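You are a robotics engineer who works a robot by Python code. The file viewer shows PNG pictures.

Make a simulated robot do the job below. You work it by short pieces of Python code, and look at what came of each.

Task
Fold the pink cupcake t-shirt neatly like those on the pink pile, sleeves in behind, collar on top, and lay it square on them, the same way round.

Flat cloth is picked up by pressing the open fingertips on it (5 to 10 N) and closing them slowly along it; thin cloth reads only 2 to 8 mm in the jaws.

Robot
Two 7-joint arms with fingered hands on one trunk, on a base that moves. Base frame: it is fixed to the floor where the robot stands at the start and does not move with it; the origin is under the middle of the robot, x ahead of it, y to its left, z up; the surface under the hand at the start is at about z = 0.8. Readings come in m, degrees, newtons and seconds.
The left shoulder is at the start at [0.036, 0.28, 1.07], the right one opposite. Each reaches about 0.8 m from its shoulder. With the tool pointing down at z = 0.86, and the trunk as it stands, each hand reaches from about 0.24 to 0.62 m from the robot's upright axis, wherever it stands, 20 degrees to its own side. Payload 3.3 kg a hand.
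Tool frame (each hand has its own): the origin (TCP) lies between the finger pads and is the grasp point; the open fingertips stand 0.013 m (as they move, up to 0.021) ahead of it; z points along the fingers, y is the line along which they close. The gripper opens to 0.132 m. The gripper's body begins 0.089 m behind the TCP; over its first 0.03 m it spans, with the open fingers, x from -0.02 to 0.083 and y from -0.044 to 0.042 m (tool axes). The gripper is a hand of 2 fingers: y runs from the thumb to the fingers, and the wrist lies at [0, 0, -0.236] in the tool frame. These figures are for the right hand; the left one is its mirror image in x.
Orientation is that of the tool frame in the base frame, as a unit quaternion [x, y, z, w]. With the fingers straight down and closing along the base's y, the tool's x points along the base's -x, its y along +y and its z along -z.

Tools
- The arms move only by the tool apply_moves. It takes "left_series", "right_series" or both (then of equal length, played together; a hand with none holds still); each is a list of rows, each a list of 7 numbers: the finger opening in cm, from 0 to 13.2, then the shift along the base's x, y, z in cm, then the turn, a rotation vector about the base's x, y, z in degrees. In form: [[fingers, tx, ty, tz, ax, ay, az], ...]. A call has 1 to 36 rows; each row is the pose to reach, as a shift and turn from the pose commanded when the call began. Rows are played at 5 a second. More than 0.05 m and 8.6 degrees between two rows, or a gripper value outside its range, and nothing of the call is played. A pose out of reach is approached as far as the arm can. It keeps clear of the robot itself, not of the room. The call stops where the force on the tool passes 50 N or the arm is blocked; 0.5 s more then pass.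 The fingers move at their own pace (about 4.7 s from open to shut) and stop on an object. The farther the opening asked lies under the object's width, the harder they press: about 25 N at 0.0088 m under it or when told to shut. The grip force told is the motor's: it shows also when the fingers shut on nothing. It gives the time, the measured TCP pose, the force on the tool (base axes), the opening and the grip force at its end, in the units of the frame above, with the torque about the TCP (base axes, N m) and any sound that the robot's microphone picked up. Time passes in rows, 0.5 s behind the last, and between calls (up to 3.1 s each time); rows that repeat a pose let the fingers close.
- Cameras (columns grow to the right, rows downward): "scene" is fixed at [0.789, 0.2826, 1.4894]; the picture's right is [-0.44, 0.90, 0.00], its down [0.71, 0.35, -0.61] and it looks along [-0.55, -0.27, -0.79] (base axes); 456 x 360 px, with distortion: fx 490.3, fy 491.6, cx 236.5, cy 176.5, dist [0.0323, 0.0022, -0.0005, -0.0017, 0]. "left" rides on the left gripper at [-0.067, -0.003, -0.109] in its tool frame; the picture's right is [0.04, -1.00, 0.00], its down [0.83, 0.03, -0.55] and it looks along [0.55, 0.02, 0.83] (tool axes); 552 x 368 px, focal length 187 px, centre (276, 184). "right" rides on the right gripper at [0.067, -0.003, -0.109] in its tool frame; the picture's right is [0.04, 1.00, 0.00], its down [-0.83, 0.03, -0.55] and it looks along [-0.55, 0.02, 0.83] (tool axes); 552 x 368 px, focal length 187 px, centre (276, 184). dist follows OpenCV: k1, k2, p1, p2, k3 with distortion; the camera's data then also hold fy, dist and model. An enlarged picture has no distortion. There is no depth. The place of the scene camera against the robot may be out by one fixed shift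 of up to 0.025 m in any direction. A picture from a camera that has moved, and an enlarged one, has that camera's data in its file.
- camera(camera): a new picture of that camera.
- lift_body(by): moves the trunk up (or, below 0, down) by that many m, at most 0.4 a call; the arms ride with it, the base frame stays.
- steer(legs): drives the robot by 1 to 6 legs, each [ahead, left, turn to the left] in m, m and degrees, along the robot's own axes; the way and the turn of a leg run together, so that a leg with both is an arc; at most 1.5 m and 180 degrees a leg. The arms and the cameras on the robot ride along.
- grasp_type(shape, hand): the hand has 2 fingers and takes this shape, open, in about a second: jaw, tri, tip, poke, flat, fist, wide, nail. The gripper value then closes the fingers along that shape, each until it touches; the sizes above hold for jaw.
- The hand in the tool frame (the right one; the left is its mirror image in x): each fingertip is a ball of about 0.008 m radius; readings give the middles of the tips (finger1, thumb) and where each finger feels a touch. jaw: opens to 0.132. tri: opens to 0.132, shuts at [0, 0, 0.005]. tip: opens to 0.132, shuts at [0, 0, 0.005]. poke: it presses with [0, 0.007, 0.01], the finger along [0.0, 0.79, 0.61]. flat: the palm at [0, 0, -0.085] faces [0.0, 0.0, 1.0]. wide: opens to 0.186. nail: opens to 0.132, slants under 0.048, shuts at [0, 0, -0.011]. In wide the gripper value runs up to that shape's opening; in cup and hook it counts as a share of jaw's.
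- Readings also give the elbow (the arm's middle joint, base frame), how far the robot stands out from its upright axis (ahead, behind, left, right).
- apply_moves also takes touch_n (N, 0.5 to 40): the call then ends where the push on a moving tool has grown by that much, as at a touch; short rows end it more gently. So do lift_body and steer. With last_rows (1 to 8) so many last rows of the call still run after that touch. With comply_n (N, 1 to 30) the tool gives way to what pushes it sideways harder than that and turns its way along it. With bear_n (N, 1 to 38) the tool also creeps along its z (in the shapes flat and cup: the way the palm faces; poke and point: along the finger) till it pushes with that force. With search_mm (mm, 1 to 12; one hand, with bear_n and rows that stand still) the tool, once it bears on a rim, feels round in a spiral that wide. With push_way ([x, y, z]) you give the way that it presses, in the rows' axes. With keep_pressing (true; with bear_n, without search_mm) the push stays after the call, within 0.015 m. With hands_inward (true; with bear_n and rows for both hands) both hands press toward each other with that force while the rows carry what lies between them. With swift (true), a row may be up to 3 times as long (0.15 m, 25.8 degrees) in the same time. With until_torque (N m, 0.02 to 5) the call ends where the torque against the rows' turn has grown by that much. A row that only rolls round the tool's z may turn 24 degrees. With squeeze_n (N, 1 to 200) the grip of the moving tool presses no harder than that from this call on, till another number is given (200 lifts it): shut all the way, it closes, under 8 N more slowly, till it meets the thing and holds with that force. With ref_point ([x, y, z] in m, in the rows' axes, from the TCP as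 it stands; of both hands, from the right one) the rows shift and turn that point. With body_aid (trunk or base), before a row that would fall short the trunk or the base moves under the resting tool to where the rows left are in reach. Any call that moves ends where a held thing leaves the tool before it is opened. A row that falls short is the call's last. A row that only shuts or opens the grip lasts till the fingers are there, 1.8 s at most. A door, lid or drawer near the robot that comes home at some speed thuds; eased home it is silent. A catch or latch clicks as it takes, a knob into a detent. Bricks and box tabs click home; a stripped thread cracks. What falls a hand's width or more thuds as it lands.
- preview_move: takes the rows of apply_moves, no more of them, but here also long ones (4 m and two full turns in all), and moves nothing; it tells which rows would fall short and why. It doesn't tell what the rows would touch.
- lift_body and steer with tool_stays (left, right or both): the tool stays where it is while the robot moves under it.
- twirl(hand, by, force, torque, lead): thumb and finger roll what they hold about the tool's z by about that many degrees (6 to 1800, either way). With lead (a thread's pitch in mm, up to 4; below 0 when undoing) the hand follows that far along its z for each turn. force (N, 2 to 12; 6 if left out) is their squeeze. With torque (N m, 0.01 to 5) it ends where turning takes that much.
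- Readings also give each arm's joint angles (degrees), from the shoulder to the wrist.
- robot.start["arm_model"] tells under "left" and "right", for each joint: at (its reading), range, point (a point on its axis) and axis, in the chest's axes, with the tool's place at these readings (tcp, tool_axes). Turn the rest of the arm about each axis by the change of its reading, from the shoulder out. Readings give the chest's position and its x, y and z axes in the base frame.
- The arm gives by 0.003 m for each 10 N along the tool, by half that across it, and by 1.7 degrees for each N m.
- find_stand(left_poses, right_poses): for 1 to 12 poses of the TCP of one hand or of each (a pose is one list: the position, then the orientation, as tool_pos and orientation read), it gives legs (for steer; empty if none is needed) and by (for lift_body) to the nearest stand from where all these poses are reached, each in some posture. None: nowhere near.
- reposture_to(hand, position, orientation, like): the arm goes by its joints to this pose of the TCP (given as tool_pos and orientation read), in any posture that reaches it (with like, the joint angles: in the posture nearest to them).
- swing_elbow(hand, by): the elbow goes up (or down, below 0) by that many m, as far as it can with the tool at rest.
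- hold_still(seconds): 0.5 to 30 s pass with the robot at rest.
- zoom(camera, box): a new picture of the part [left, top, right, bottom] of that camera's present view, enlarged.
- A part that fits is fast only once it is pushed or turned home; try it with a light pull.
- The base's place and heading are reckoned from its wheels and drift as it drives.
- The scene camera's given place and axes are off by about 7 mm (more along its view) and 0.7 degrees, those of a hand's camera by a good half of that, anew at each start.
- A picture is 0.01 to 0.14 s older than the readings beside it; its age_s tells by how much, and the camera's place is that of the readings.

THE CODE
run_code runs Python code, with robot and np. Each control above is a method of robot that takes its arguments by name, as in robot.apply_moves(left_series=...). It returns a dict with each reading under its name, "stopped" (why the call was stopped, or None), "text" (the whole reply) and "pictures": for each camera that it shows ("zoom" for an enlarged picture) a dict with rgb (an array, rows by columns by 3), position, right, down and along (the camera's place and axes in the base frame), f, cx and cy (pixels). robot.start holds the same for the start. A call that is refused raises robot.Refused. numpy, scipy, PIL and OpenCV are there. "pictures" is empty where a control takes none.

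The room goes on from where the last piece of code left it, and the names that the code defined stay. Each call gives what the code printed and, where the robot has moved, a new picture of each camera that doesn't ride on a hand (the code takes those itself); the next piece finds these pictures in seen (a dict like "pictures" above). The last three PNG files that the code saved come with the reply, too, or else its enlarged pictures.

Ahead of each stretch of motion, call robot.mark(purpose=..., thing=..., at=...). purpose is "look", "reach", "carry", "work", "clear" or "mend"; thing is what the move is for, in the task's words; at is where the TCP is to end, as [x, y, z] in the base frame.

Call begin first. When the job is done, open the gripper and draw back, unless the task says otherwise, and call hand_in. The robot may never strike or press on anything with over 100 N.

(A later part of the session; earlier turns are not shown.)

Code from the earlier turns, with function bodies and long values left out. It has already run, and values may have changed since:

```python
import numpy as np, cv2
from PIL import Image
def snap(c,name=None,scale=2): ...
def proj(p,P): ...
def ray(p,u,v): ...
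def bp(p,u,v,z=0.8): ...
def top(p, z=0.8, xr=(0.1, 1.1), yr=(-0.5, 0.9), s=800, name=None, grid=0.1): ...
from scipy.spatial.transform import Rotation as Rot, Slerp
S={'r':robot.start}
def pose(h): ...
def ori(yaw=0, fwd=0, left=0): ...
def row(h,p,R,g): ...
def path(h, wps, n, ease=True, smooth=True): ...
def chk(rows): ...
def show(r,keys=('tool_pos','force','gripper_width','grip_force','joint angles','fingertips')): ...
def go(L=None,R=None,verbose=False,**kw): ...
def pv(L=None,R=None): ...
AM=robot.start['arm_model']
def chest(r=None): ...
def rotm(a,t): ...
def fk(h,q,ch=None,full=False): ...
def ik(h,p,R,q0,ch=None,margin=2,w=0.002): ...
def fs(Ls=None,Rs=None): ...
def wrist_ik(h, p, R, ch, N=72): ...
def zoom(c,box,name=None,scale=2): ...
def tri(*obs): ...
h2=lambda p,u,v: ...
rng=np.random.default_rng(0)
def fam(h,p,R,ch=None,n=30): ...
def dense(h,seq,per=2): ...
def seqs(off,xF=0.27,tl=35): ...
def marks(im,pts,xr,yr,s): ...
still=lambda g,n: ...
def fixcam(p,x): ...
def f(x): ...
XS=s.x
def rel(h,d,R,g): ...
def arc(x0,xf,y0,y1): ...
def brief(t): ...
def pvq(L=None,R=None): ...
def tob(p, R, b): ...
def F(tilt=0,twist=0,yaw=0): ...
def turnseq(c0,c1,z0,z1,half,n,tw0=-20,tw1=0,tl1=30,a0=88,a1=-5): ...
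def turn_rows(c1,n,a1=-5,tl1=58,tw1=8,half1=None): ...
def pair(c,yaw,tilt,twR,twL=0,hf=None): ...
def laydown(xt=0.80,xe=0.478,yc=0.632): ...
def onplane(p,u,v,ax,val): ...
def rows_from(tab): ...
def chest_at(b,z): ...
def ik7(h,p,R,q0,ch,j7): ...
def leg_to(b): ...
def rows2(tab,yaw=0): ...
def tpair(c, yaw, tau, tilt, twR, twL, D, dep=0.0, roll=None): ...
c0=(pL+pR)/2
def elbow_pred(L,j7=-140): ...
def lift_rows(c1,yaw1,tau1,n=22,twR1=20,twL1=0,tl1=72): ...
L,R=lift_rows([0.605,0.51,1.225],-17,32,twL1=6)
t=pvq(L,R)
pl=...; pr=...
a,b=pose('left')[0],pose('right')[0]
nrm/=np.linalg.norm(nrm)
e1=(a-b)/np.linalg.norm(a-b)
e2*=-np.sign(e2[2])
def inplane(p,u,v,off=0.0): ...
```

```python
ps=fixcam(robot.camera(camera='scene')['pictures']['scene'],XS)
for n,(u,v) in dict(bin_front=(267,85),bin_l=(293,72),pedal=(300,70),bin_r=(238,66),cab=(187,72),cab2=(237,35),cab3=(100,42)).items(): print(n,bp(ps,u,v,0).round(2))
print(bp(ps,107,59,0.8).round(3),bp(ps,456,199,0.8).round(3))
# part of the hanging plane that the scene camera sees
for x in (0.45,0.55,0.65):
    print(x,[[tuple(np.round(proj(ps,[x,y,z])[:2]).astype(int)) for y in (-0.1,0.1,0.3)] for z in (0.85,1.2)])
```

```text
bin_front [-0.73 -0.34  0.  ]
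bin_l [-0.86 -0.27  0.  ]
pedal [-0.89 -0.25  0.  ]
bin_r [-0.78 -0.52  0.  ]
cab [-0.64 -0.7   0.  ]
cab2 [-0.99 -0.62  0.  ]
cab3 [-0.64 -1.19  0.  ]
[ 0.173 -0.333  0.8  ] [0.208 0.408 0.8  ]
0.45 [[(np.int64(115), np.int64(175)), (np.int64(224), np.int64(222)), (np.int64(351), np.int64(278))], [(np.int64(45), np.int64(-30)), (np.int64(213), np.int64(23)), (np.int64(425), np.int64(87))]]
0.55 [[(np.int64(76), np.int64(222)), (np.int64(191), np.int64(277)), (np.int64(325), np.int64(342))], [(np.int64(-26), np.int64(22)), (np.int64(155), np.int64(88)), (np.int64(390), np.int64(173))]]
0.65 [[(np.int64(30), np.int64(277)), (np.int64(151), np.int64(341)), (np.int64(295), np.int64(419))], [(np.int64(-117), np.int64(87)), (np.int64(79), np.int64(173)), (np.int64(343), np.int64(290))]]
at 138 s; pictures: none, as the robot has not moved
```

```python
def morph(A,B,n,g=(0,0)):
    # A,B: dicts of tpair arguments
    L=[];R=[]
    for t in np.arange(1,n+1)/n:
        s=0.5*t+0.5*(0.5-0.5*np.cos(np.pi*t))
        k={key:np.array(A[key],float)*(1-s)+np.array(B[key],float)*s for key in A}
        a,b=tpair(**k); L.append(row('left',*a,g[0])); R.append(row('right',*b,g[1]))
    return L,R
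A=dict(c=[0.605,0.51,1.225],yaw=-17,tau=32,tilt=72,twR=20,twL=6,D=0.199,roll=27)
B=dict(c=[0.575,0.575,1.232],yaw=16,tau=5,tilt=66,twR=8,twL=-3,D=0.199,roll=0)
L,R=morph(A,B,11); t=pvq(L,R); print(t,chk(L),chk(R),elbow_pred(L)[:,1].max())
if 'short' not in t:
    robot.mark(purpose='mend',thing='pink cupcake t-shirt to the free table, to seat its side flaps in the cross fold',at=[0.50,0.22,1.24])
    r=go(L,R); print(r['left_elbow'],r['stands out'])
    r=robot.steer(legs=leg_to((-0.12,0.09,0))); S['r']=r; show(r); print(r['robot x, y, heading'])
    pl=snap('left'); pr=snap('right'); ps=snap('scene')
```

```text
every row is in reach (np.float64(1.43), np.float64(4.75)) (np.float64(0.92), np.float64(4.67)) 0.7512235233454995
t 140.5 stopped None
left {'tool_pos': [0.5466, 0.6707, 1.2406], 'force': [-0.1, 0.2, -2.3], 'gripper_width': 0.0157, 'grip_force': 25.1, 'joint angles': [58.9, 1.4, -26.3, 98.0, -30.1, -88.5, -124.0], 'fingertips': [[0.0003, 0.0092, 0.0022], [-0.0002, -0.0108, 0.0019]]} z-axis [ 0.89  0.2  -0.4 ]
right {'tool_pos': [0.6025, 0.4814, 1.2233], 'force': [2.6, 0.0, -0.6], 'gripper_width': 0.0151, 'grip_force': 24.9, 'joint angles': [59.7, 1.7, -27.6, 95.1, -42.9, -82.2, -109.5], 'fingertips': [[0.0, 0.0088, 0.002], [-0.0003, -0.0128, 0.0027]]} z-axis [ 0.83  0.39 -0.4 ]
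[0.182, 0.733, 1.151] [0.64, 0.3, 0.34, 0.34]
t 143.2 stopped None
left {'tool_pos': [0.4955, 0.2045, 1.2413], 'force': [-0.7, 0.2, -2.6], 'gripper_width': 0.0157, 'grip_force': 25.2, 'joint angles': [59.0, 1.4, -26.3, 97.9, -30.1, -88.5, -124.0], 'fingertips': [[0.0003, 0.0092, 0.0022], [-0.0002, -0.0108, 0.0019]]} z-axis [ 0.91 -0.06 -0.4 ]
right {'tool_pos': [0.4961, 0.0068, 1.2231], 'force': [2.7, -0.6, -0.6], 'gripper_width': 0.0151, 'grip_force': 25.5, 'joint angles': [59.6, 1.7, -27.5, 95.2, -43.0, -82.2, -109.5], 'fingertips': [[0.0, 0.0088, 0.002], [-0.0003, -0.0128, 0.0027]]} z-axis [ 0.9   0.14 -0.4 ]
[-0.12, 0.0909, 0.1]
at 144 s; pictures: scene, left.png, right.png, scene.png
```

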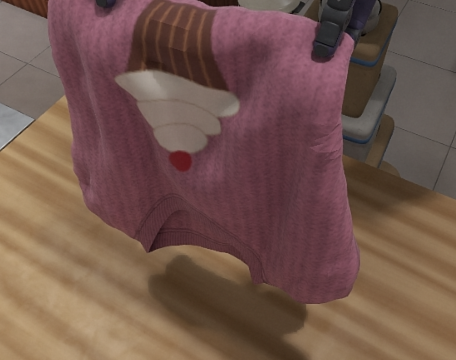

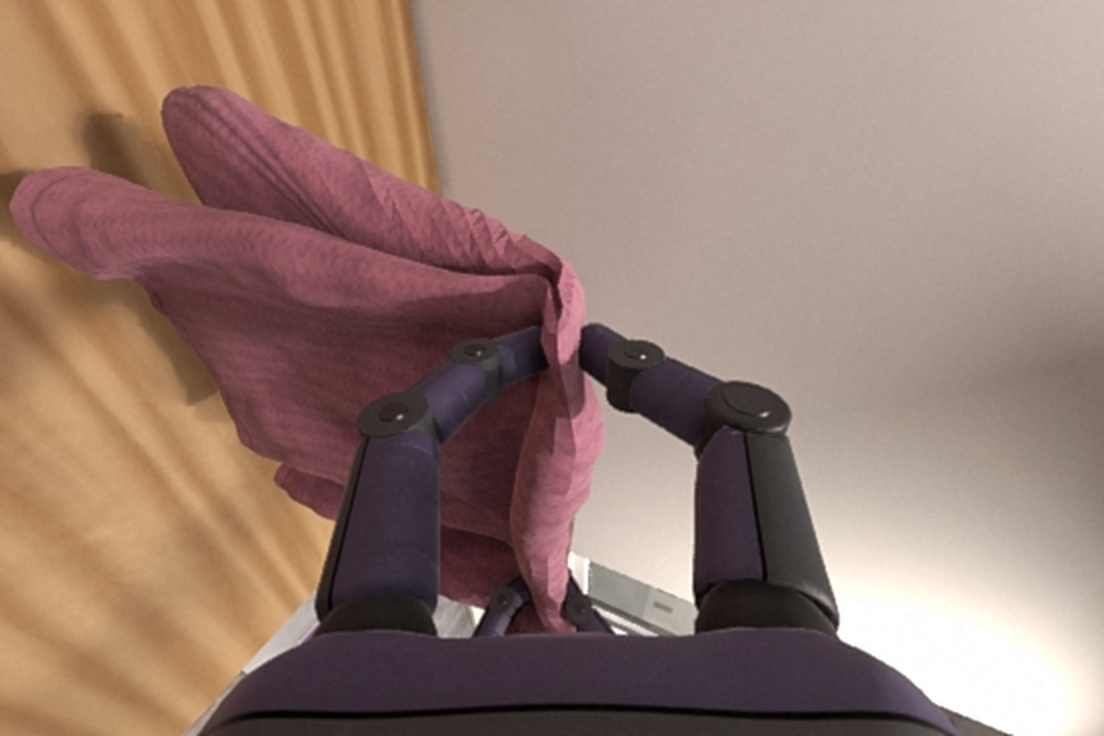

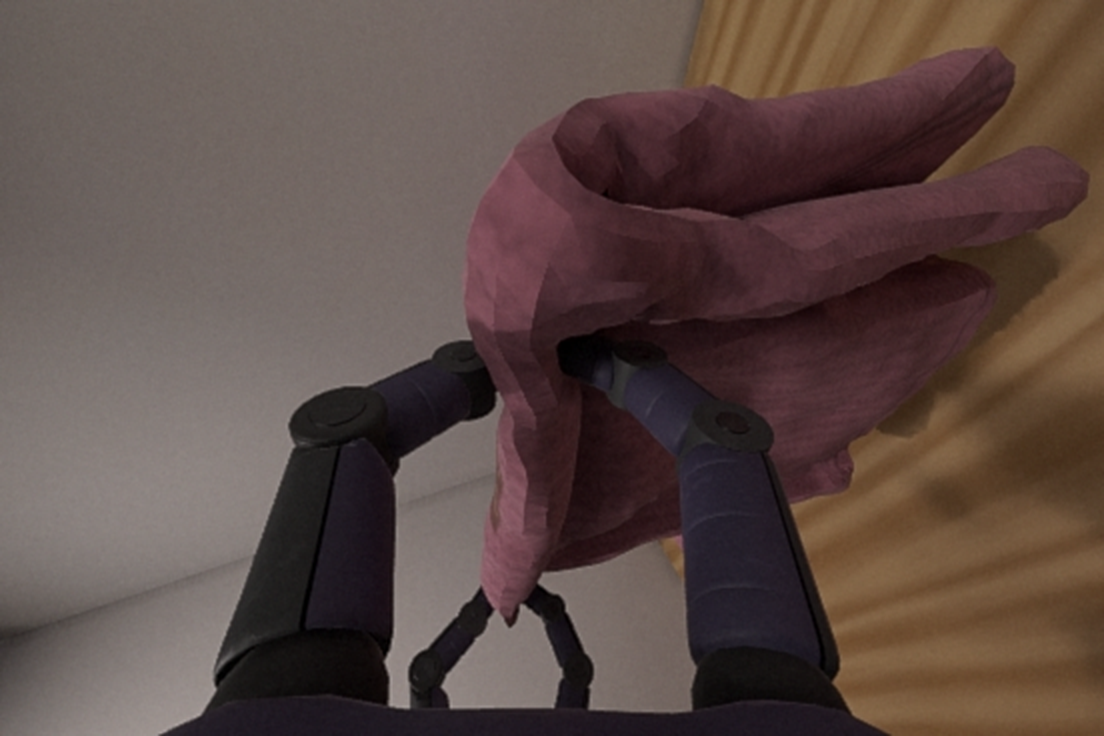

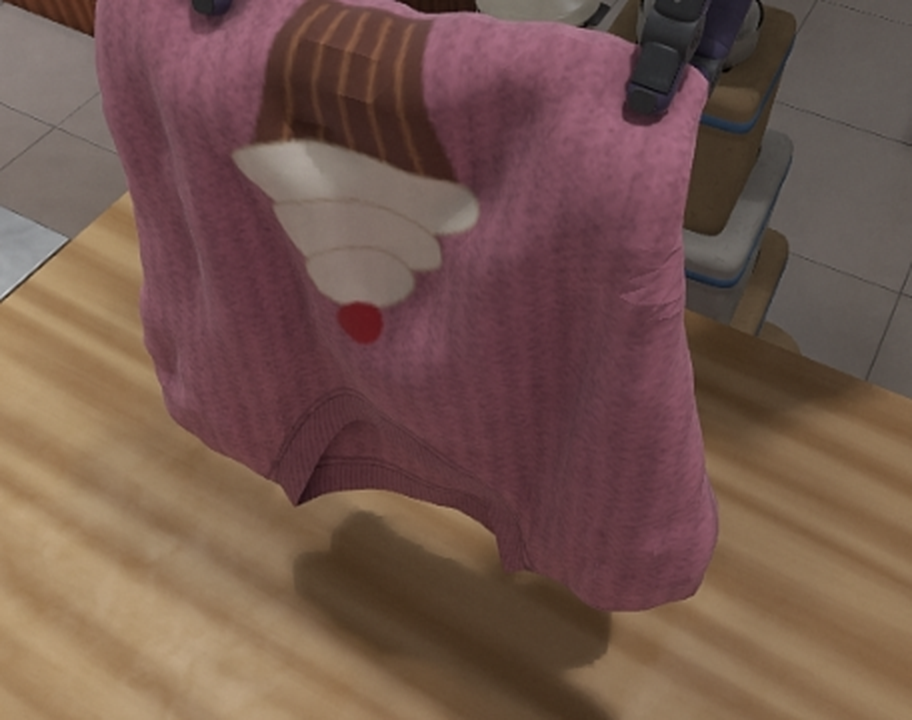

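```python
def front(p,x,yr=(-0.15,0.35),zr=(0.8,1.3),s=1400,name=None):
    H=int((zr[1]-zr[0])*s); W=int((yr[1]-yr[0])*s)
    Z=zr[1]-(np.arange(H)+.5)/s; Y=yr[0]+(np.arange(W)+.5)/s
    ZZ,YY=np.meshgrid(Z,Y,indexing='ij'); u,v,d=proj(p,np.stack([np.full_like(ZZ,x),YY,ZZ],-1))
    im=cv2.remap(p['rgb'],u.astype('f4'),v.astype('f4'),cv2.INTER_CUBIC); ov=im.copy()
    for z in np.arange(zr[0],zr[1],0.05):
        r_=int((zr[1]-z)*s); cv2.line(ov,(0,r_),(W,r_),(0,255,255),1); cv2.putText(ov,f'{z:.2f}',(2,r_-2),0,0.45,(255,255,0),1)
    for y in np.arange(yr[0],yr[1],0.05):
        c=int((y-yr[0])*s); cv2.line(ov,(c,0),(c,H),(0,255,255),1); cv2.putText(ov,f'{y:.2f}',(c+2,12),0,0.45,(255,255,0),1)
    im=cv2.addWeighted(im,0.55,ov,0.45,0)
    if name: Image.fromarray(im).save(name)
    return im
ps=fixcam(robot.camera(camera='scene')['pictures']['scene'],XS)
front(ps,0.53,name='a.png')
zoom('scene',[250,60,400,320],'b.png')
print('L shoulder',tri(h2(pl,190,88),h2(ps,715,545)),'R shoulder',tri(h2(pr,995,48),h2(ps,168,412)))
```

```text
L shoulder (array([0.5402, 0.2957, 1.0305]), array([0.0093, 0.0093])) R shoulder (array([ 0.5562, -0.0703,  0.9215]), array([0.0098, 0.0098]))
at 145 s; pictures: a.png, b.png
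```

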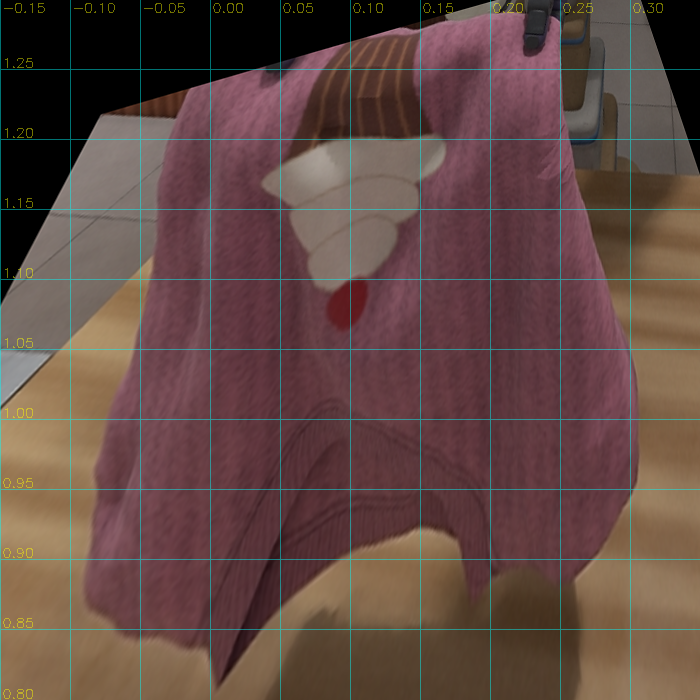

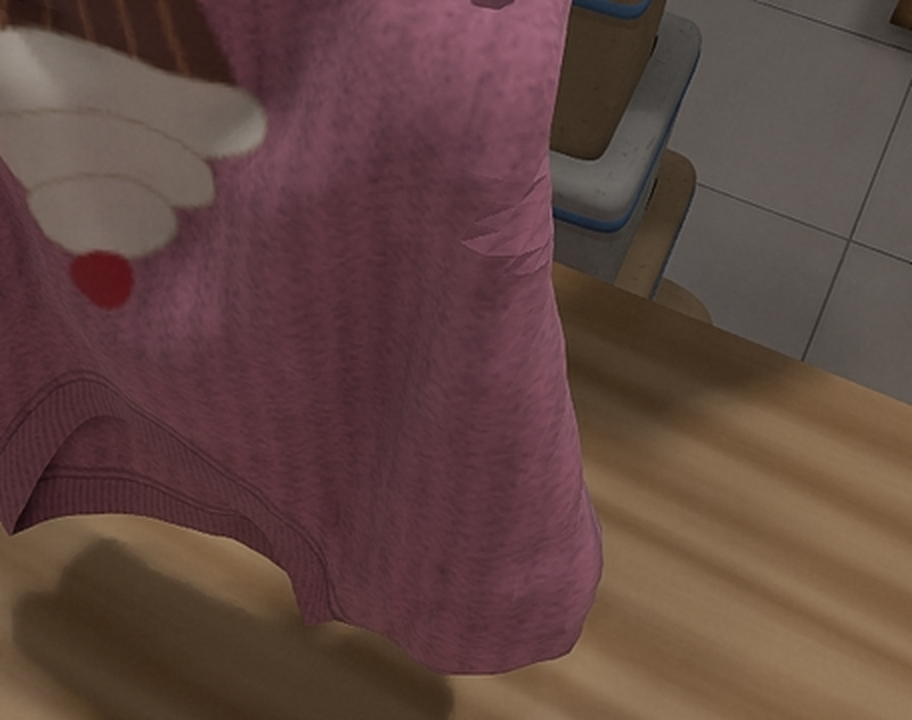

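```python
print(S['r']['time_s'],S['r']['left_tool_pos'],S['r']['right_tool_pos'])
tab=[(0.510,1.228,67),(0.535,1.220,68),(0.562,1.208,70),(0.587,1.194,71),(0.605,1.178,72),(0.612,1.158,72),(0.603,1.135,71),(0.584,1.112,70),(0.561,1.089,69),(0.537,1.065,68),(0.512,1.041,68),(0.487,1.017,67),(0.462,0.993,66),(0.438,0.969,66),(0.415,0.946,65),(0.395,0.926,65),(0.380,0.911,65),(0.372,0.903,65)]
L=[];R=[]
for i,(x,z,tl) in enumerate(tab):
    tau=5*min(1,max(0,(z-0.86)/0.2)); a,b=tpair([x,0.106,z],0,tau,tl,8,-3,0.198,dep=0.012*(1-tau/5),roll=0)
    L.append(row('left',*a,0)); R.append(row('right',*b,0))
t=pvq(L,R); print(t,chk(L),chk(R))
if 'short' not in t:
    robot.mark(purpose='mend',thing='pink cupcake t-shirt onto the free table, to seat its side flaps in the cross fold',at=[0.368,0.205,0.905])
    r=go(L,R)
    pl=snap('left'); pr=snap('right')
    ps=fixcam(robot.camera(camera='scene')['pictures']['scene'],XS)
    top(ps,0.82,(0.25,0.75),(-0.2,0.4),1500,'a.png',0.05)
```

```text
143.2 [0.4955, 0.2045, 1.2413] [0.4961, 0.0068, 1.2231]
every row is in reach (np.float64(3.59), np.float64(2.0)) (np.float64(3.39), np.float64(2.0))
t 149.9 stopped None
left {'tool_pos': [0.368, 0.2054, 0.905], 'force': [-0.4, 0.5, -1.9], 'gripper_width': 0.0157, 'grip_force': 25.2, 'joint angles': [58.4, 14.7, -127.8, 93.3, 69.7, -72.2, -121.6], 'fingertips': [[0.0003, 0.0092, 0.0022], [-0.0002, -0.0108, 0.0019]]} z-axis [ 0.91 -0.05 -0.42]
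right {'tool_pos': [0.3766, 0.0073, 0.9011], 'force': [2.5, -1.2, 0.3], 'gripper_width': 0.0148, 'grip_force': 25.4, 'joint angles': [51.7, 16.8, -114.6, 91.2, 57.1, -62.5, -121.7], 'fingertips': [[0.0, 0.0088, 0.002], [-0.0003, -0.0128, 0.0027]]} z-axis [ 0.9   0.13 -0.42]
at 150 s; pictures: scene, left.png, right.png, a.png
```

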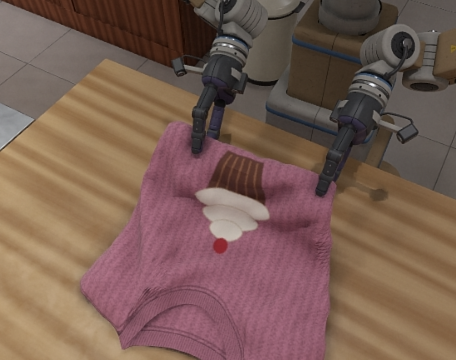

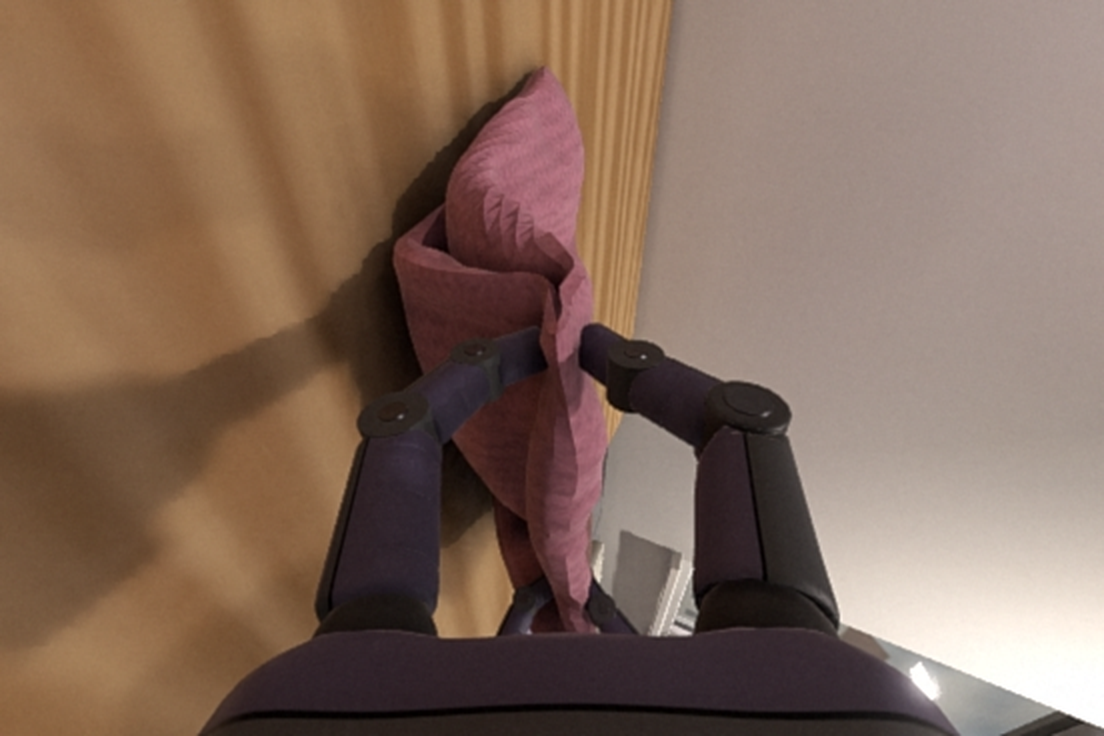

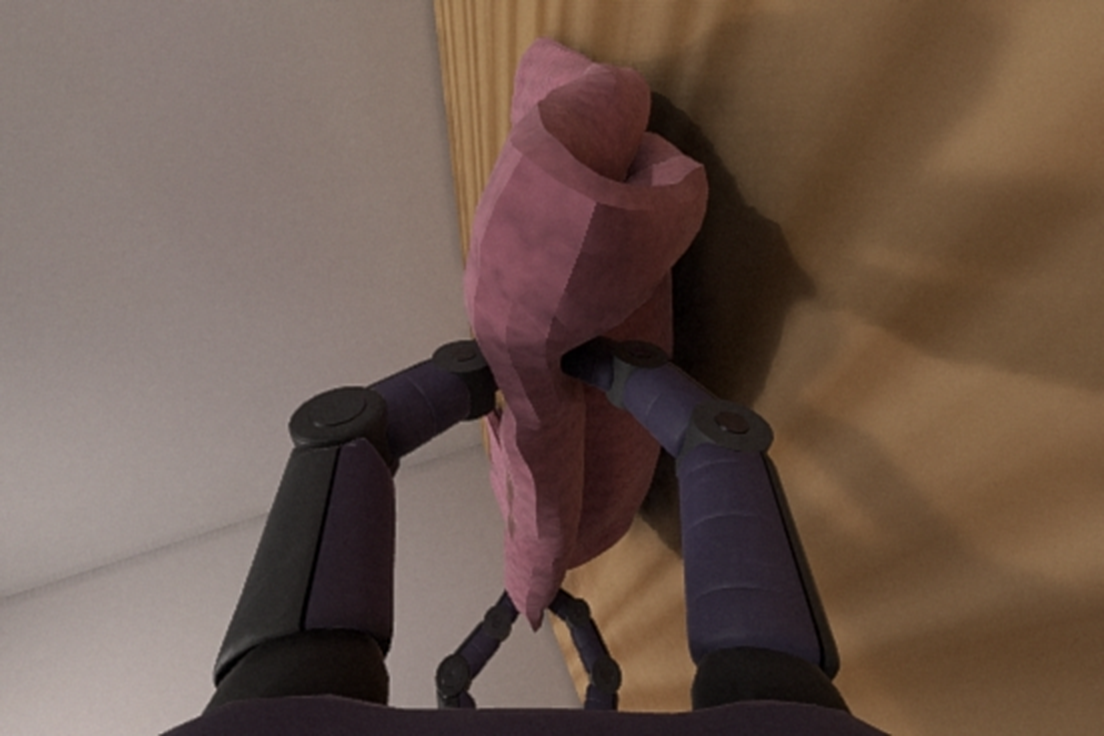

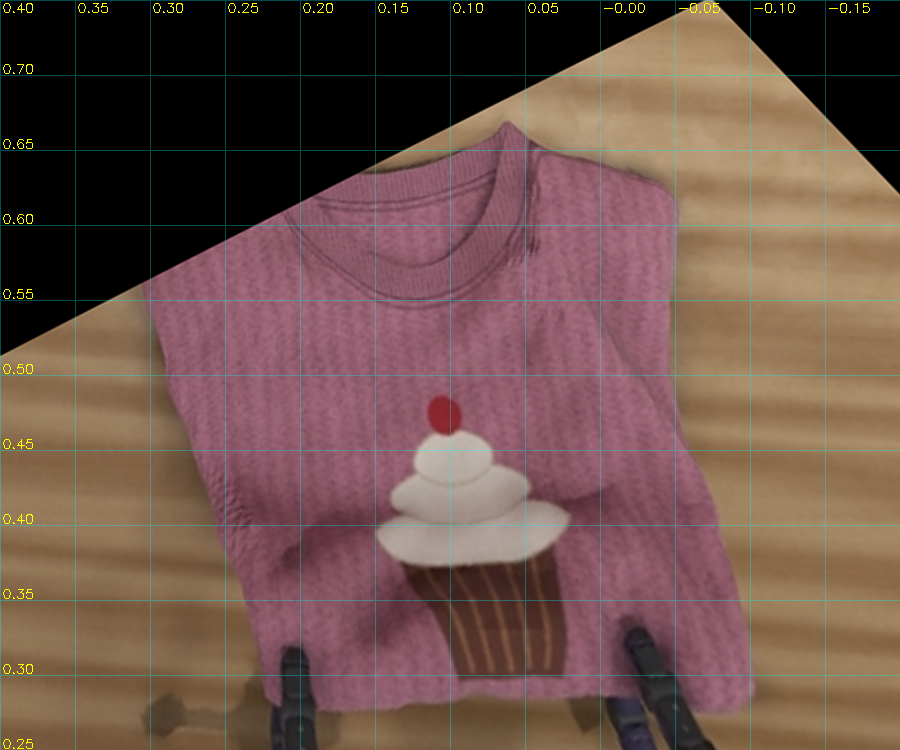

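```python
def P_(h,tilt,yaw=0,lean=0):
    # fingers closing along y, camera on the far/top side
    base=0 if h=='left' else 180
    return Rot.from_euler('z',yaw,degrees=True)*Rot.from_euler('x',lean,degrees=True)*ori(base,tilt)
def N_(h,tilt=0,yaw=0,lean=0):
    # near hand: camera on the robot's side
    base=180 if h=='left' else 0
    return Rot.from_euler('z',yaw,degrees=True)*Rot.from_euler('x',lean,degrees=True)*ori(base,tilt)
def t2_poses(side,yc,xc,near,tf,yawf=0):
    s=1 if side=='L' else -1; far='right' if near=='left' else 'left'
    n=[(np.array([xc+0.06,yc+s*(0.128-d),0.815+hh]),N_(near)) for d,hh in ((0,0.06),(0,0),(0.03,0.09),(0.14,0.15),(0.07,0.08),(0,0.012))]
    f=[(np.array([xc+0.315-0.25*max(0,d-0.14),yc+s*(0.128-d),0.815+hh]),P_(far,tf,yawf)) for d,hh in ((0,0.06),(0,0),(0.05,0.14),(0.225,0.235),(0.11,0.12),(0,0.012))]
    return (n,f) if near=='left' else (f,n)
for side in 'LR':
  for near in ('left','right'):
    for tf in (25,40):
        Ls,Rs=t2_poses(side,0.09,0.148,near,tf,15 if near=='left' else -15)
        a={'left_poses':[list(map(float,list(p)+list(r_.as_quat()))) for p,r_ in Ls],'right_poses':[list(map(float,list(p)+list(r_.as_quat()))) for p,r_ in Rs]}
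        print(side,near,tf,robot.find_stand(**a)['text'].replace('\n',' '))
```

```text
L left 25 legs: None by: None
L left 40 legs: None by: None
L right 25 legs: None by: None
L right 40 legs: None by: None
R left 25 legs: None by: None
R left 40 legs: None by: None
R right 25 legs: None by: None
R right 40 legs: None by: None
at 150 s; pictures: scene
```

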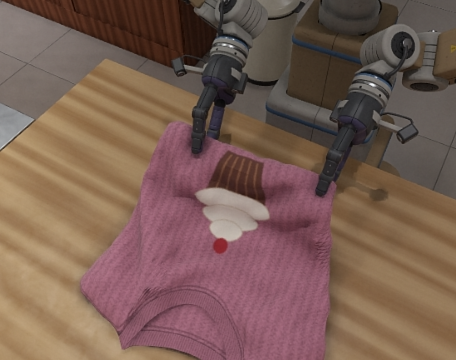

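```python
import time
ps=snap('scene','s.png',2)
pl=snap('left','l.png',2)
pr=snap('right','r.png',2)
```

```text
at 150 s; pictures: s.png, l.png, r.png
```

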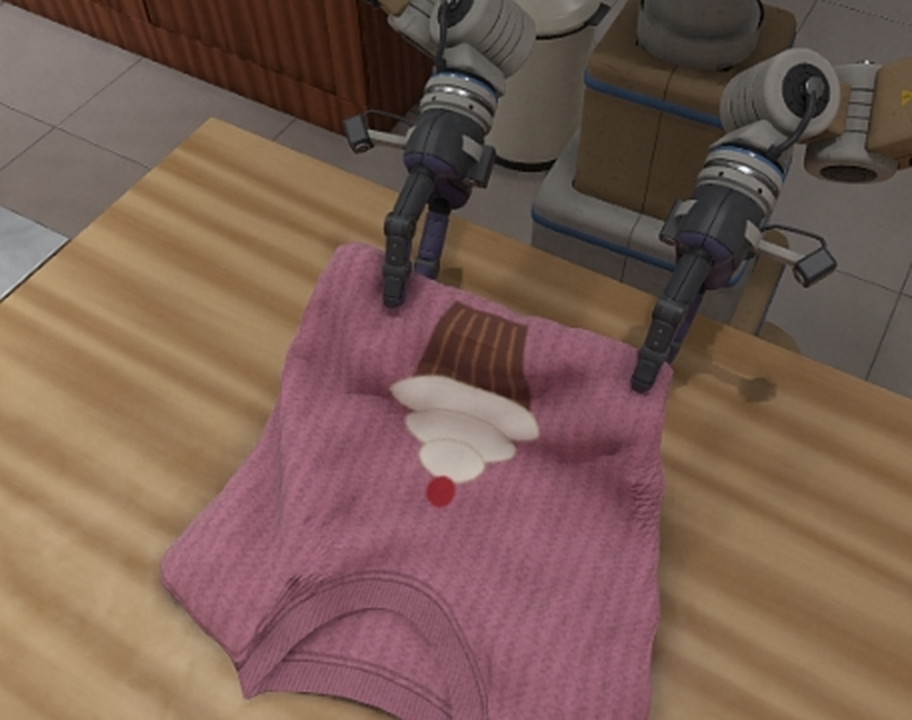

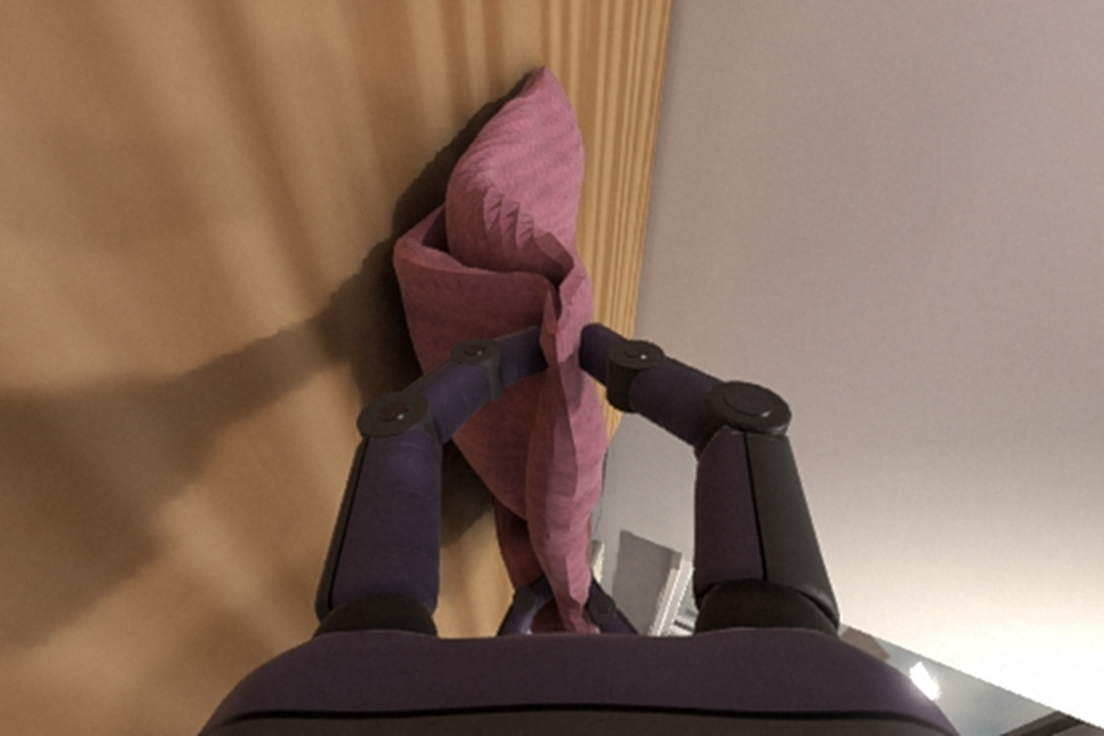

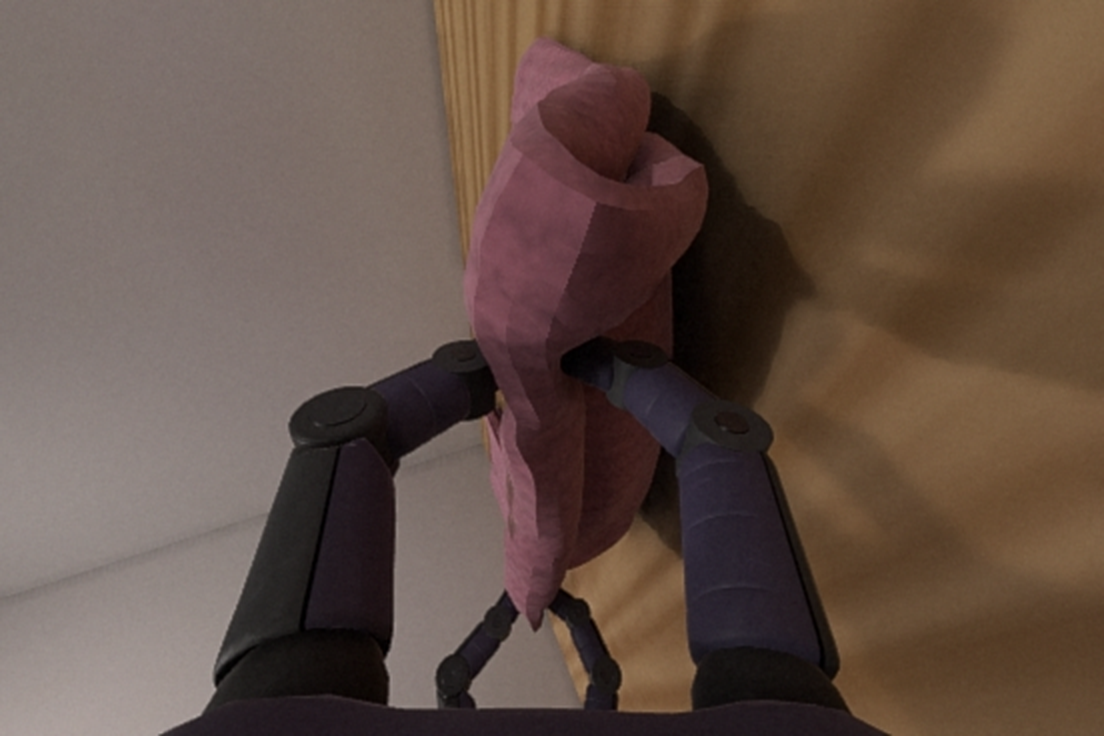

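```python
p0=robot.start['pictures']['scene']
q0=fixcam(p0,XS)
im=top(q0,0.803,(0.1,0.9),(-0.5,0.6),1000,'t0.png',0.1)
q1=fixcam(ps,XS)
im=top(q1,0.82,(0.1,0.9),(-0.3,0.5),1000,'t1.png',0.1)
import shutil
print(shutil.which('gcc'),shutil.which('cc'),shutil.which('g++'))
try:
    import numba; print('numba',numba.__version__)
except Exception as e: print(e)
import os; print(os.cpu_count()); print(sorted(f for f in os.listdir('.') if f.endswith('.png')))
```

```text
None None None
No module named 'numba'
2
['a.png', 'b.png', 'c.png', 'l.png', 'left.png', 'r.png', 'right.png', 's.png', 'scene.png', 't0.png', 't1.png']
at 150 s; pictures: t0.png, t1.png
```

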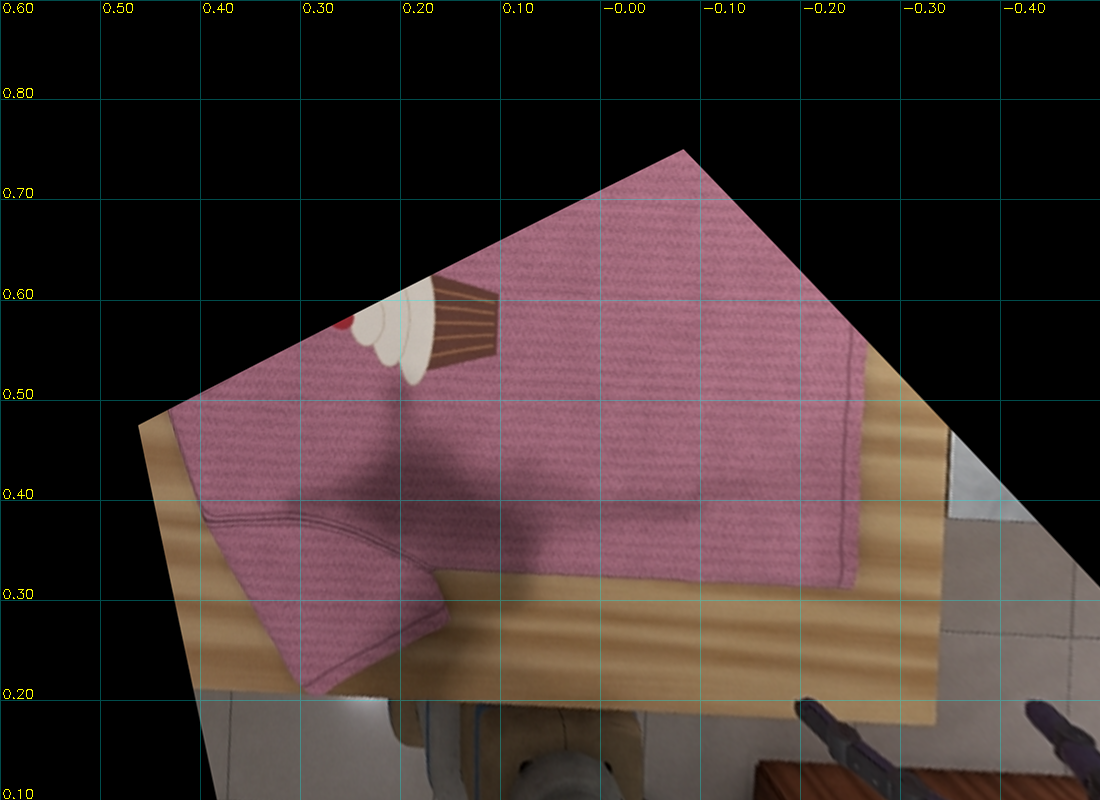

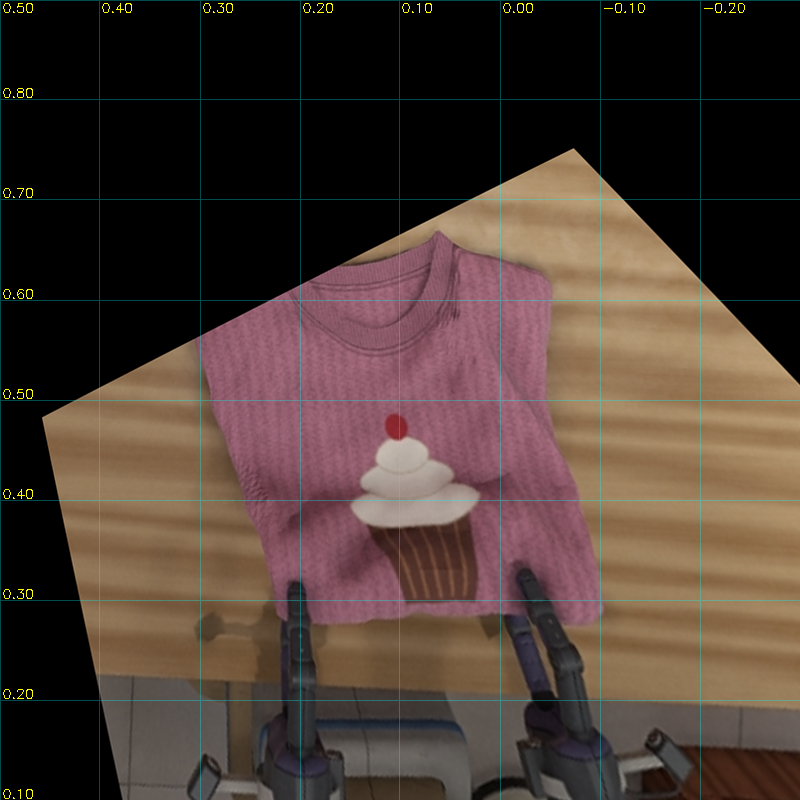

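```python
import json
am=robot.start['arm_model']
print(json.dumps(am,default=lambda o:np.round(o,3).tolist())[:3000])
print(chest_at((0,0,0),1.28)); print(chest_at((0,0,0),1.07)); print(chest_at((0,0,0),0.95))
```

```text
{"left": {"at": [164.83, 3.81, -145.21, 77.5, -82.81, 75.61, -140.38], "range": [[-66.0, 170.0], [-23.0, 147.0], [-147.0, 147.0], [2.0, 144.0], [-84.0, 84.0], [-115.0, 115.0], [-172.0, 172.0]], "point": [[0.0161, 0.2137, 0.0008], [0.0161, 0.2798, 0.0008], [0.0386, 0.2855, 0.0851], [0.1139, 0.2829, 0.2766], [0.2824, 0.181, 0.3117], [0.3275, 0.2337, 0.298], [0.3321, 0.2339, 0.2432]], "axis": [[0.0, -1.0, -0.0004], [-0.9661, -0.0001, 0.2582], [-0.2576, -0.0661, -0.964], [0.5372, 0.8195, -0.1997], [-0.0777, -0.1877, -0.9792], [-0.766, 0.6398, -0.0619], [-0.0833, -0.0033, 0.9965]], "slides": [false, false, false, false, false, false, false], "tcp": [0.3472, 0.2345, 0.0624], "tool_axes": [[-0.9965, 0.0028, -0.0833], [0.0025, 1.0, 0.0036], [0.0833, 0.0033, -0.9965]], "ax": [[0.0, -1.0, -0.0], [-0.966, -0.0, 0.258], [-0.258, -0.066, -0.964], [0.537, 0.819, -0.2], [-0.078, -0.188, -0.979], [-0.766, 0.64, -0.062], [-0.083, -0.003, 0.997]], "pt": [[0.016, 0.214, 0.001], [0.016, 0.28, 0.001], [0.039, 0.286, 0.085], [0.114, 0.283, 0.277], [0.282, 0.181, 0.312], [0.328, 0.234, 0.298], [0.332, 0.234, 0.243]], "R": [[-0.997, 0.003, 0.083], [0.003, 1.0, 0.003], [-0.083, 0.004, -0.997]]}, "right": {"at": [152.45, -1.68, -124.78, 77.19, -73.07, 63.77, 69.82], "range": [[-66.0, 170.0], [-23.0, 147.0], [-147.0, 147.0], [2.0, 144.0], [-84.0, 84.0], [-115.0, 115.0], [-172.0, 172.0]], "point": [[0.0161, -0.2146, 0.0006], [0.0161, -0.2807, 0.0006], [0.0562, -0.2781, 0.0782], [0.1639, -0.249, 0.2511], [0.2893, -0.0935, 0.2618], [0.3513, -0.1155, 0.2356], [0.3559, -0.1154, 0.1808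]], "axis": [[0.0, -1.0, -0.0004], [0.8882, 0.0002, -0.4594], [0.4592, 0.029, 0.8879], [-0.7372, 0.57, 0.3627], [0.3378, -0.1538, 0.9285], [0.345, 0.9381, 0.0299], [0.0839, 0.0009, -0.9965]], "slides": [false, false, false, false, false, false, false], "tcp": [0.3711, -0.1153, 0.0001], "tool_axes": [[-0.9965, 0.0015, -0.0839], [0.0014, 1.0, 0.001], [0.0839, 0.0009, -0.9965]], "ax": [[0.0, -1.0, -0.0], [0.888, 0.0, -0.459], [0.459, 0.029, 0.888], [-0.737, 0.57, 0.363], [0.338, -0.154, 0.929], [0.345, 0.938, 0.03], [0.084, 0.001, -0.996]], "pt": [[0.016, -0.215, 0.001], [0.016, -0.281, 0.001], [0.056, -0.278, 0.078], [0.164, -0.249, 0.251], [0.289, -0.094, 0.262], [0.351, -0.116, 0.236], [0.356, -0.115, 0.181]], "R": [[-0.996, 0.001, 0.084], [0.001, 1.0, 0.001], [-0.084, 0.001, -0.996]]}}
(array([0.0062, 0.    , 1.28  ]), array([[ 0.99992537,  0.        ,  0.012217  ],
       [ 0.        ,  1.        ,  0.        ],
       [-0.012217  ,  0.        ,  0.99992537]]))
(array([0.0062, 0.    , 1.07  ]), array([[ 0.99992537,  0.        ,  0.012217  ],
       [ 0.        ,  1.        ,  0.        ],
       [-0.012217  ,  0.        ,  0.99992537]]))
(array([0.0062, 0.    , 0.95  ]), array([[ 0.99992537,  0.        ,  0.012217  ],
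       [ 0.        ,  1.        ,  0.        ],
       [-0.012217  ,  0.        ,  0.99992537]]))
at 150 s; pictures: none, as the robot has not moved
```

```python
def brot(a,th):
    K=np.array([[0,-a[2],a[1]],[a[2],0,-a[0]],[-a[1],a[0],0]])
    return np.eye(3)+np.sin(th)[:,None,None]*K+(1-np.cos(th))[:,None,None]*(K@K)
def bfk(h,Q):
    m=AM[h]; N=len(Q); R=np.tile(np.eye(3),(N,1,1)); t=np.zeros((N,3)); pts=[];axs=[]
    for i in range(7):
        a=np.array(m['ax'][i]); p=np.array(m['pt'][i])
        pts.append(R@p+t); axs.append(R@a)
        Ri=brot(a,np.radians(Q[:,i]-m['at'][i]))
        t=t+np.einsum('nij,nj->ni',R,p-Ri@p); R=R@Ri
    return R@np.array(m['tcp'])+t, R@np.array(m['R']), np.stack(pts,1), np.stack(axs,1)
def bik(h,P,RM,Q0,it=60,margin=3):
    lo,hi=np.array(AM[h]['range']).T; lo=lo+margin; hi=hi-margin
    Q=np.clip(Q0.copy(),lo,hi); W=0.15
    for k in range(it):
        p,R,pts,axs=bfk(h,Q)
        er=Rot.from_matrix(RM@R.transpose(0,2,1)).as_rotvec()
        e=np.concatenate([P-p,W*er],1)
        J=np.concatenate([np.cross(axs,p[:,None]-pts),W*axs],2).transpose(0,2,1)
        lam=0.03 if k<it//2 else 0.006
        def sol(J): return np.einsum('nji,nj->ni',J,np.linalg.solve(J@J.transpose(0,2,1)+lam**2*np.eye(6),e[...,None])[...,0])
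        dq=sol(J)
        blk=((Q<=lo+1e-6)&(dq<0))|((Q>=hi-1e-6)&(dq>0))
        dq=sol(J*(~blk)[:,None,:])
        dq=np.degrees(dq); s=np.minimum(1,15/np.maximum(np.abs(dq).max(1),1e-9))
        Q=np.clip(Q+dq*s[:,None],lo,hi)
    p,R,pts,axs=bfk(h,Q)
    er=np.degrees(np.linalg.norm(Rot.from_matrix(RM@R.transpose(0,2,1)).as_rotvec(),axis=1))
    return Q,np.linalg.norm(P-p,axis=1),er,pts
# reach of the right arm against tool tilt, height under the shoulder and side angle; camera up (P_) 
t0=time.time()
h='right'; lo,hi=np.array(AM[h]['range']).T
for dz in (-0.30,-0.22,-0.15,0.0):
  for az in (-10,15,35):
    out=[]
    for tilt in (20,35,50,60,70,80):
        ds=np.arange(0.40,0.82,0.02); ns=8
        P=np.array([[0.016+d*np.cos(np.radians(az)),-0.28+d*np.sin(np.radians(az)),dz] for d in ds]).repeat(ns,0)
        RM=np.tile(P_(h,tilt,az).as_matrix(),(len(P),1,1))
        Q,e,er,pts=bik(h,P,RM,lo+(hi-lo)*rng.random((len(P),7)),it=50)
        ok=((e<0.001)&(er<0.7)).reshape(-1,ns).any(1)
        out.append((tilt,round(float(ds[ok].min()),2),round(float(ds[ok].max()),2)) if ok.any() else (tilt,None))
    print(dz,az,out)
print(time.time()-t0)
```

```text
-0.3 -10 [(20, 0.4, 0.64), (35, 0.4, 0.68), (50, 0.4, 0.72), (60, 0.4, 0.72), (70, 0.4, 0.74), (80, 0.4, 0.72)]
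-0.3 15 [(20, 0.4, 0.64), (35, 0.4, 0.68), (50, 0.4, 0.72), (60, 0.4, 0.72), (70, 0.4, 0.74), (80, 0.4, 0.72)]
-0.3 35 [(20, 0.4, 0.58), (35, 0.4, 0.66), (50, 0.4, 0.7), (60, 0.4, 0.72), (70, 0.4, 0.72), (80, 0.4, 0.72)]
-0.22 -10 [(20, 0.4, 0.64), (35, 0.4, 0.7), (50, 0.42, 0.74), (60, 0.44, 0.74), (70, 0.42, 0.76), (80, 0.4, 0.76)]
-0.22 15 [(20, 0.4, 0.64), (35, 0.4, 0.68), (50, 0.42, 0.74), (60, 0.44, 0.74), (70, 0.42, 0.76), (80, 0.4, 0.76)]
-0.22 35 [(20, 0.4, 0.54), (35, 0.4, 0.66), (50, 0.42, 0.72), (60, 0.44, 0.74), (70, 0.42, 0.76), (80, 0.4, 0.76)]
-0.15 -10 [(20, 0.4, 0.64), (35, 0.4, 0.68), (50, 0.44, 0.74), (60, 0.46, 0.76), (70, 0.46, 0.78), (80, 0.46, 0.78)]
-0.15 15 [(20, 0.42, 0.64), (35, 0.4, 0.68), (50, 0.44, 0.74), (60, 0.46, 0.76), (70, 0.46, 0.78), (80, 0.46, 0.78)]
-0.15 35 [(20, 0.4, 0.56), (35, 0.4, 0.6), (50, 0.44, 0.7), (60, 0.46, 0.74), (70, 0.46, 0.76), (80, 0.46, 0.76)]
0.0 -10 [(20, 0.44, 0.6), (35, 0.4, 0.66), (50, 0.4, 0.72), (60, 0.42, 0.74), (70, 0.46, 0.78), (80, 0.48, 0.78)]
0.0 15 [(20, 0.4, 0.6), (35, 0.4, 0.66), (50, 0.4, 0.72), (60, 0.44, 0.74), (70, 0.46, 0.78), (80, 0.48, 0.78)]
0.0 35 [(20, 0.4, 0.54), (35, 0.4, 0.62), (50, 0.4, 0.66), (60, 0.44, 0.72), (70, 0.46, 0.76), (80, 0.48, 0.78)]
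2.9827468395233154
at 150 s; pictures: none, as the robot has not moved
```

```python
def spheres(h,Q,ch):
    p,R,pts,axs=bfk(h,Q); sx=1 if h=='right' else -1
    C=[];r=[]
    def seg(a,b,n,rad):
        for t in np.linspace(0,1,n): C.append(a+(b-a)*t); r.append(rad)
    seg(pts[:,1],pts[:,3],4,0.06); seg(pts[:,3],pts[:,4],4,0.05); seg(pts[:,4],pts[:,5],2,0.045)
    T=lambda v:p+R@np.array(v,float)
    seg(T([0,0,-0.19]),T([0,0,-0.11]),3,0.042)
    for s in (1,-1):
        seg(T([0,s*0.033,-0.085]),T([0,s*0.045,-0.03]),3,0.013); C.append(T([0,s*0.02,0.0])); r.append(0.008)
    C.append(T([sx*0.07,0,-0.118])); r.append(0.025)
    C=np.stack(C,1)@ch[1].T+ch[0]
    return C,np.array(r)
def wall_y(x): return 0.935-(x-0.1)*0.0435
def cands(h,p,ch,yaws,tilts,ns=4,near=False):
    lo,hi=np.array(AM[h]['range']).T
    O=[(y,t,0) for y in yaws for t in tilts]+([(y,t,1) for y in yaws for t in tilts if t<=35] if near else [])
    RM=np.array([ch[1].T@(N_ if k else P_)(h,t,y).as_matrix() for y,t,k in O]).repeat(ns,0)
    P=np.tile(ch[1].T@(np.array(p)-ch[0]),(len(RM),1))
    Q,e,er,_=bik(h,P,RM,lo+(hi-lo)*rng.random((len(RM),7)),it=40)
    C,r=spheres(h,Q,ch)
    wl=(wall_y(C[...,0])-C[...,1]-r).min(1); tb=np.where(C[...,0]+r>0.2,C[...,2]-r-0.85,1)[:,[i for i in range(len(r)) if r[i]>0.01]].min(1)
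    ok=(e<0.001)&(er<0.7)&(wl>0.025)&(tb>0)
    return np.array(O).repeat(ns,0)[ok],Q[ok],C[ok],r,wl[ok]
def bestpair(A,B,k=1):
    if len(A[0])==0 or len(B[0])==0: return None
    d=np.linalg.norm(A[2][:,None,:,None]-B[2][None,:,None,:],axis=-1)-A[3][None,None,:,None]-B[3][None,None,None,:]
    d=d.min((2,3)); i,j=np.unravel_index(d.argmax(),d.shape)
    return round(float(d[i,j]),3),A[0][i].tolist(),B[0][j].tolist(),len(A[0]),len(B[0])
XC=0.474; YC=0.622; ZC=0.855
def keyp(s):
    yf=YC+s*0.132
    return dict(n0=(XC+0.09,yf,ZC),f0=(XC+0.288,yf,ZC),n1=(XC+0.09,yf-s*0.19,ZC+0.19),f1=(XC+0.278,yf-s*0.245,ZC+0.245))
t0=time.time()
for s in (1,-1):
  K=keyp(s)
  for far,stands in (('left',[(0.05,0.44,0),(0.05,0.52,0),(0.03,0.50,-12)]),('right',[(0.02,0.53,20),(0.0,0.55,32),(0.0,0.58,45)])):
    near='right' if far=='left' else 'left'
    for b in stands:
      for zc in (1.1,):
        ch=chest_at(b,zc); res=[]
        for k in '01':
            yf_=range(-40,21,10) if far=='left' else range(10,71,10)
            yn_=range(10,81,10) if far=='left' else range(-50,21,10)
            A=cands(far,K['f'+k],ch,yf_,(35,45,55,65,75)); B=cands(near,K['n'+k],ch,yn_,(20,35,45,55,65,75),near=True)
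            res.append(bestpair(A,B) or (len(A[0]),len(B[0])))
        print(s,far,b,zc,res)
print(time.time()-t0)
```

```text
1 left (0.05, 0.44, 0) 1.1 [(32, 0), (0.105, [-40, 55, 0], [50, 75, 0], 43, 52)]
1 left (0.05, 0.52, 0) 1.1 [(0.072, [-30, 45, 0], [70, 65, 0], 25, 5), (0.098, [-40, 65, 0], [20, 75, 0], 22, 60)]
1 left (0.03, 0.5, -12) 1.1 [(29, 0), (0.113, [-40, 45, 0], [60, 75, 0], 45, 44)]
1 right (0.02, 0.53, 20) 1.1 [(0, 39), (0.152, [20, 35, 0], [-20, 75, 0], 66, 27)]
1 right (0.0, 0.55, 32) 1.1 [(0.12, [60, 65, 0], [-10, 45, 0], 18, 16), (0.154, [10, 35, 0], [-30, 75, 0], 81, 3)]
1 right (0.0, 0.58, 45) 1.1 [(63, 0), (56, 0)]
-1 left (0.05, 0.44, 0) 1.1 [(0.104, [-40, 55, 0], [30, 65, 0], 24, 69), (0.135, [-30, 55, 0], [40, 75, 0], 41, 18)]
-1 left (0.05, 0.52, 0) 1.1 [(0.053, [-20, 65, 0], [50, 55, 0], 1, 76), (0.142, [-20, 45, 0], [40, 75, 0], 42, 31)]
-1 left (0.03, 0.5, -12) 1.1 [(0.109, [-40, 45, 0], [50, 65, 0], 37, 68), (0.139, [-20, 45, 0], [50, 75, 0], 42, 6)]
-1 right (0.02, 0.53, 20) 1.1 [(0.127, [50, 35, 0], [-20, 65, 0], 54, 12), (0.093, [50, 75, 0], [-20, 65, 0], 7, 34)]
-1 right (0.0, 0.55, 32) 1.1 [(57, 0), (0.134, [60, 55, 0], [-10, 75, 0], 55, 24)]
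-1 right (0.0, 0.58, 45) 1.1 [(69, 0), (80, 0)]
2.1394999027252197
at 150 s; pictures: none, as the robot has not moved
```

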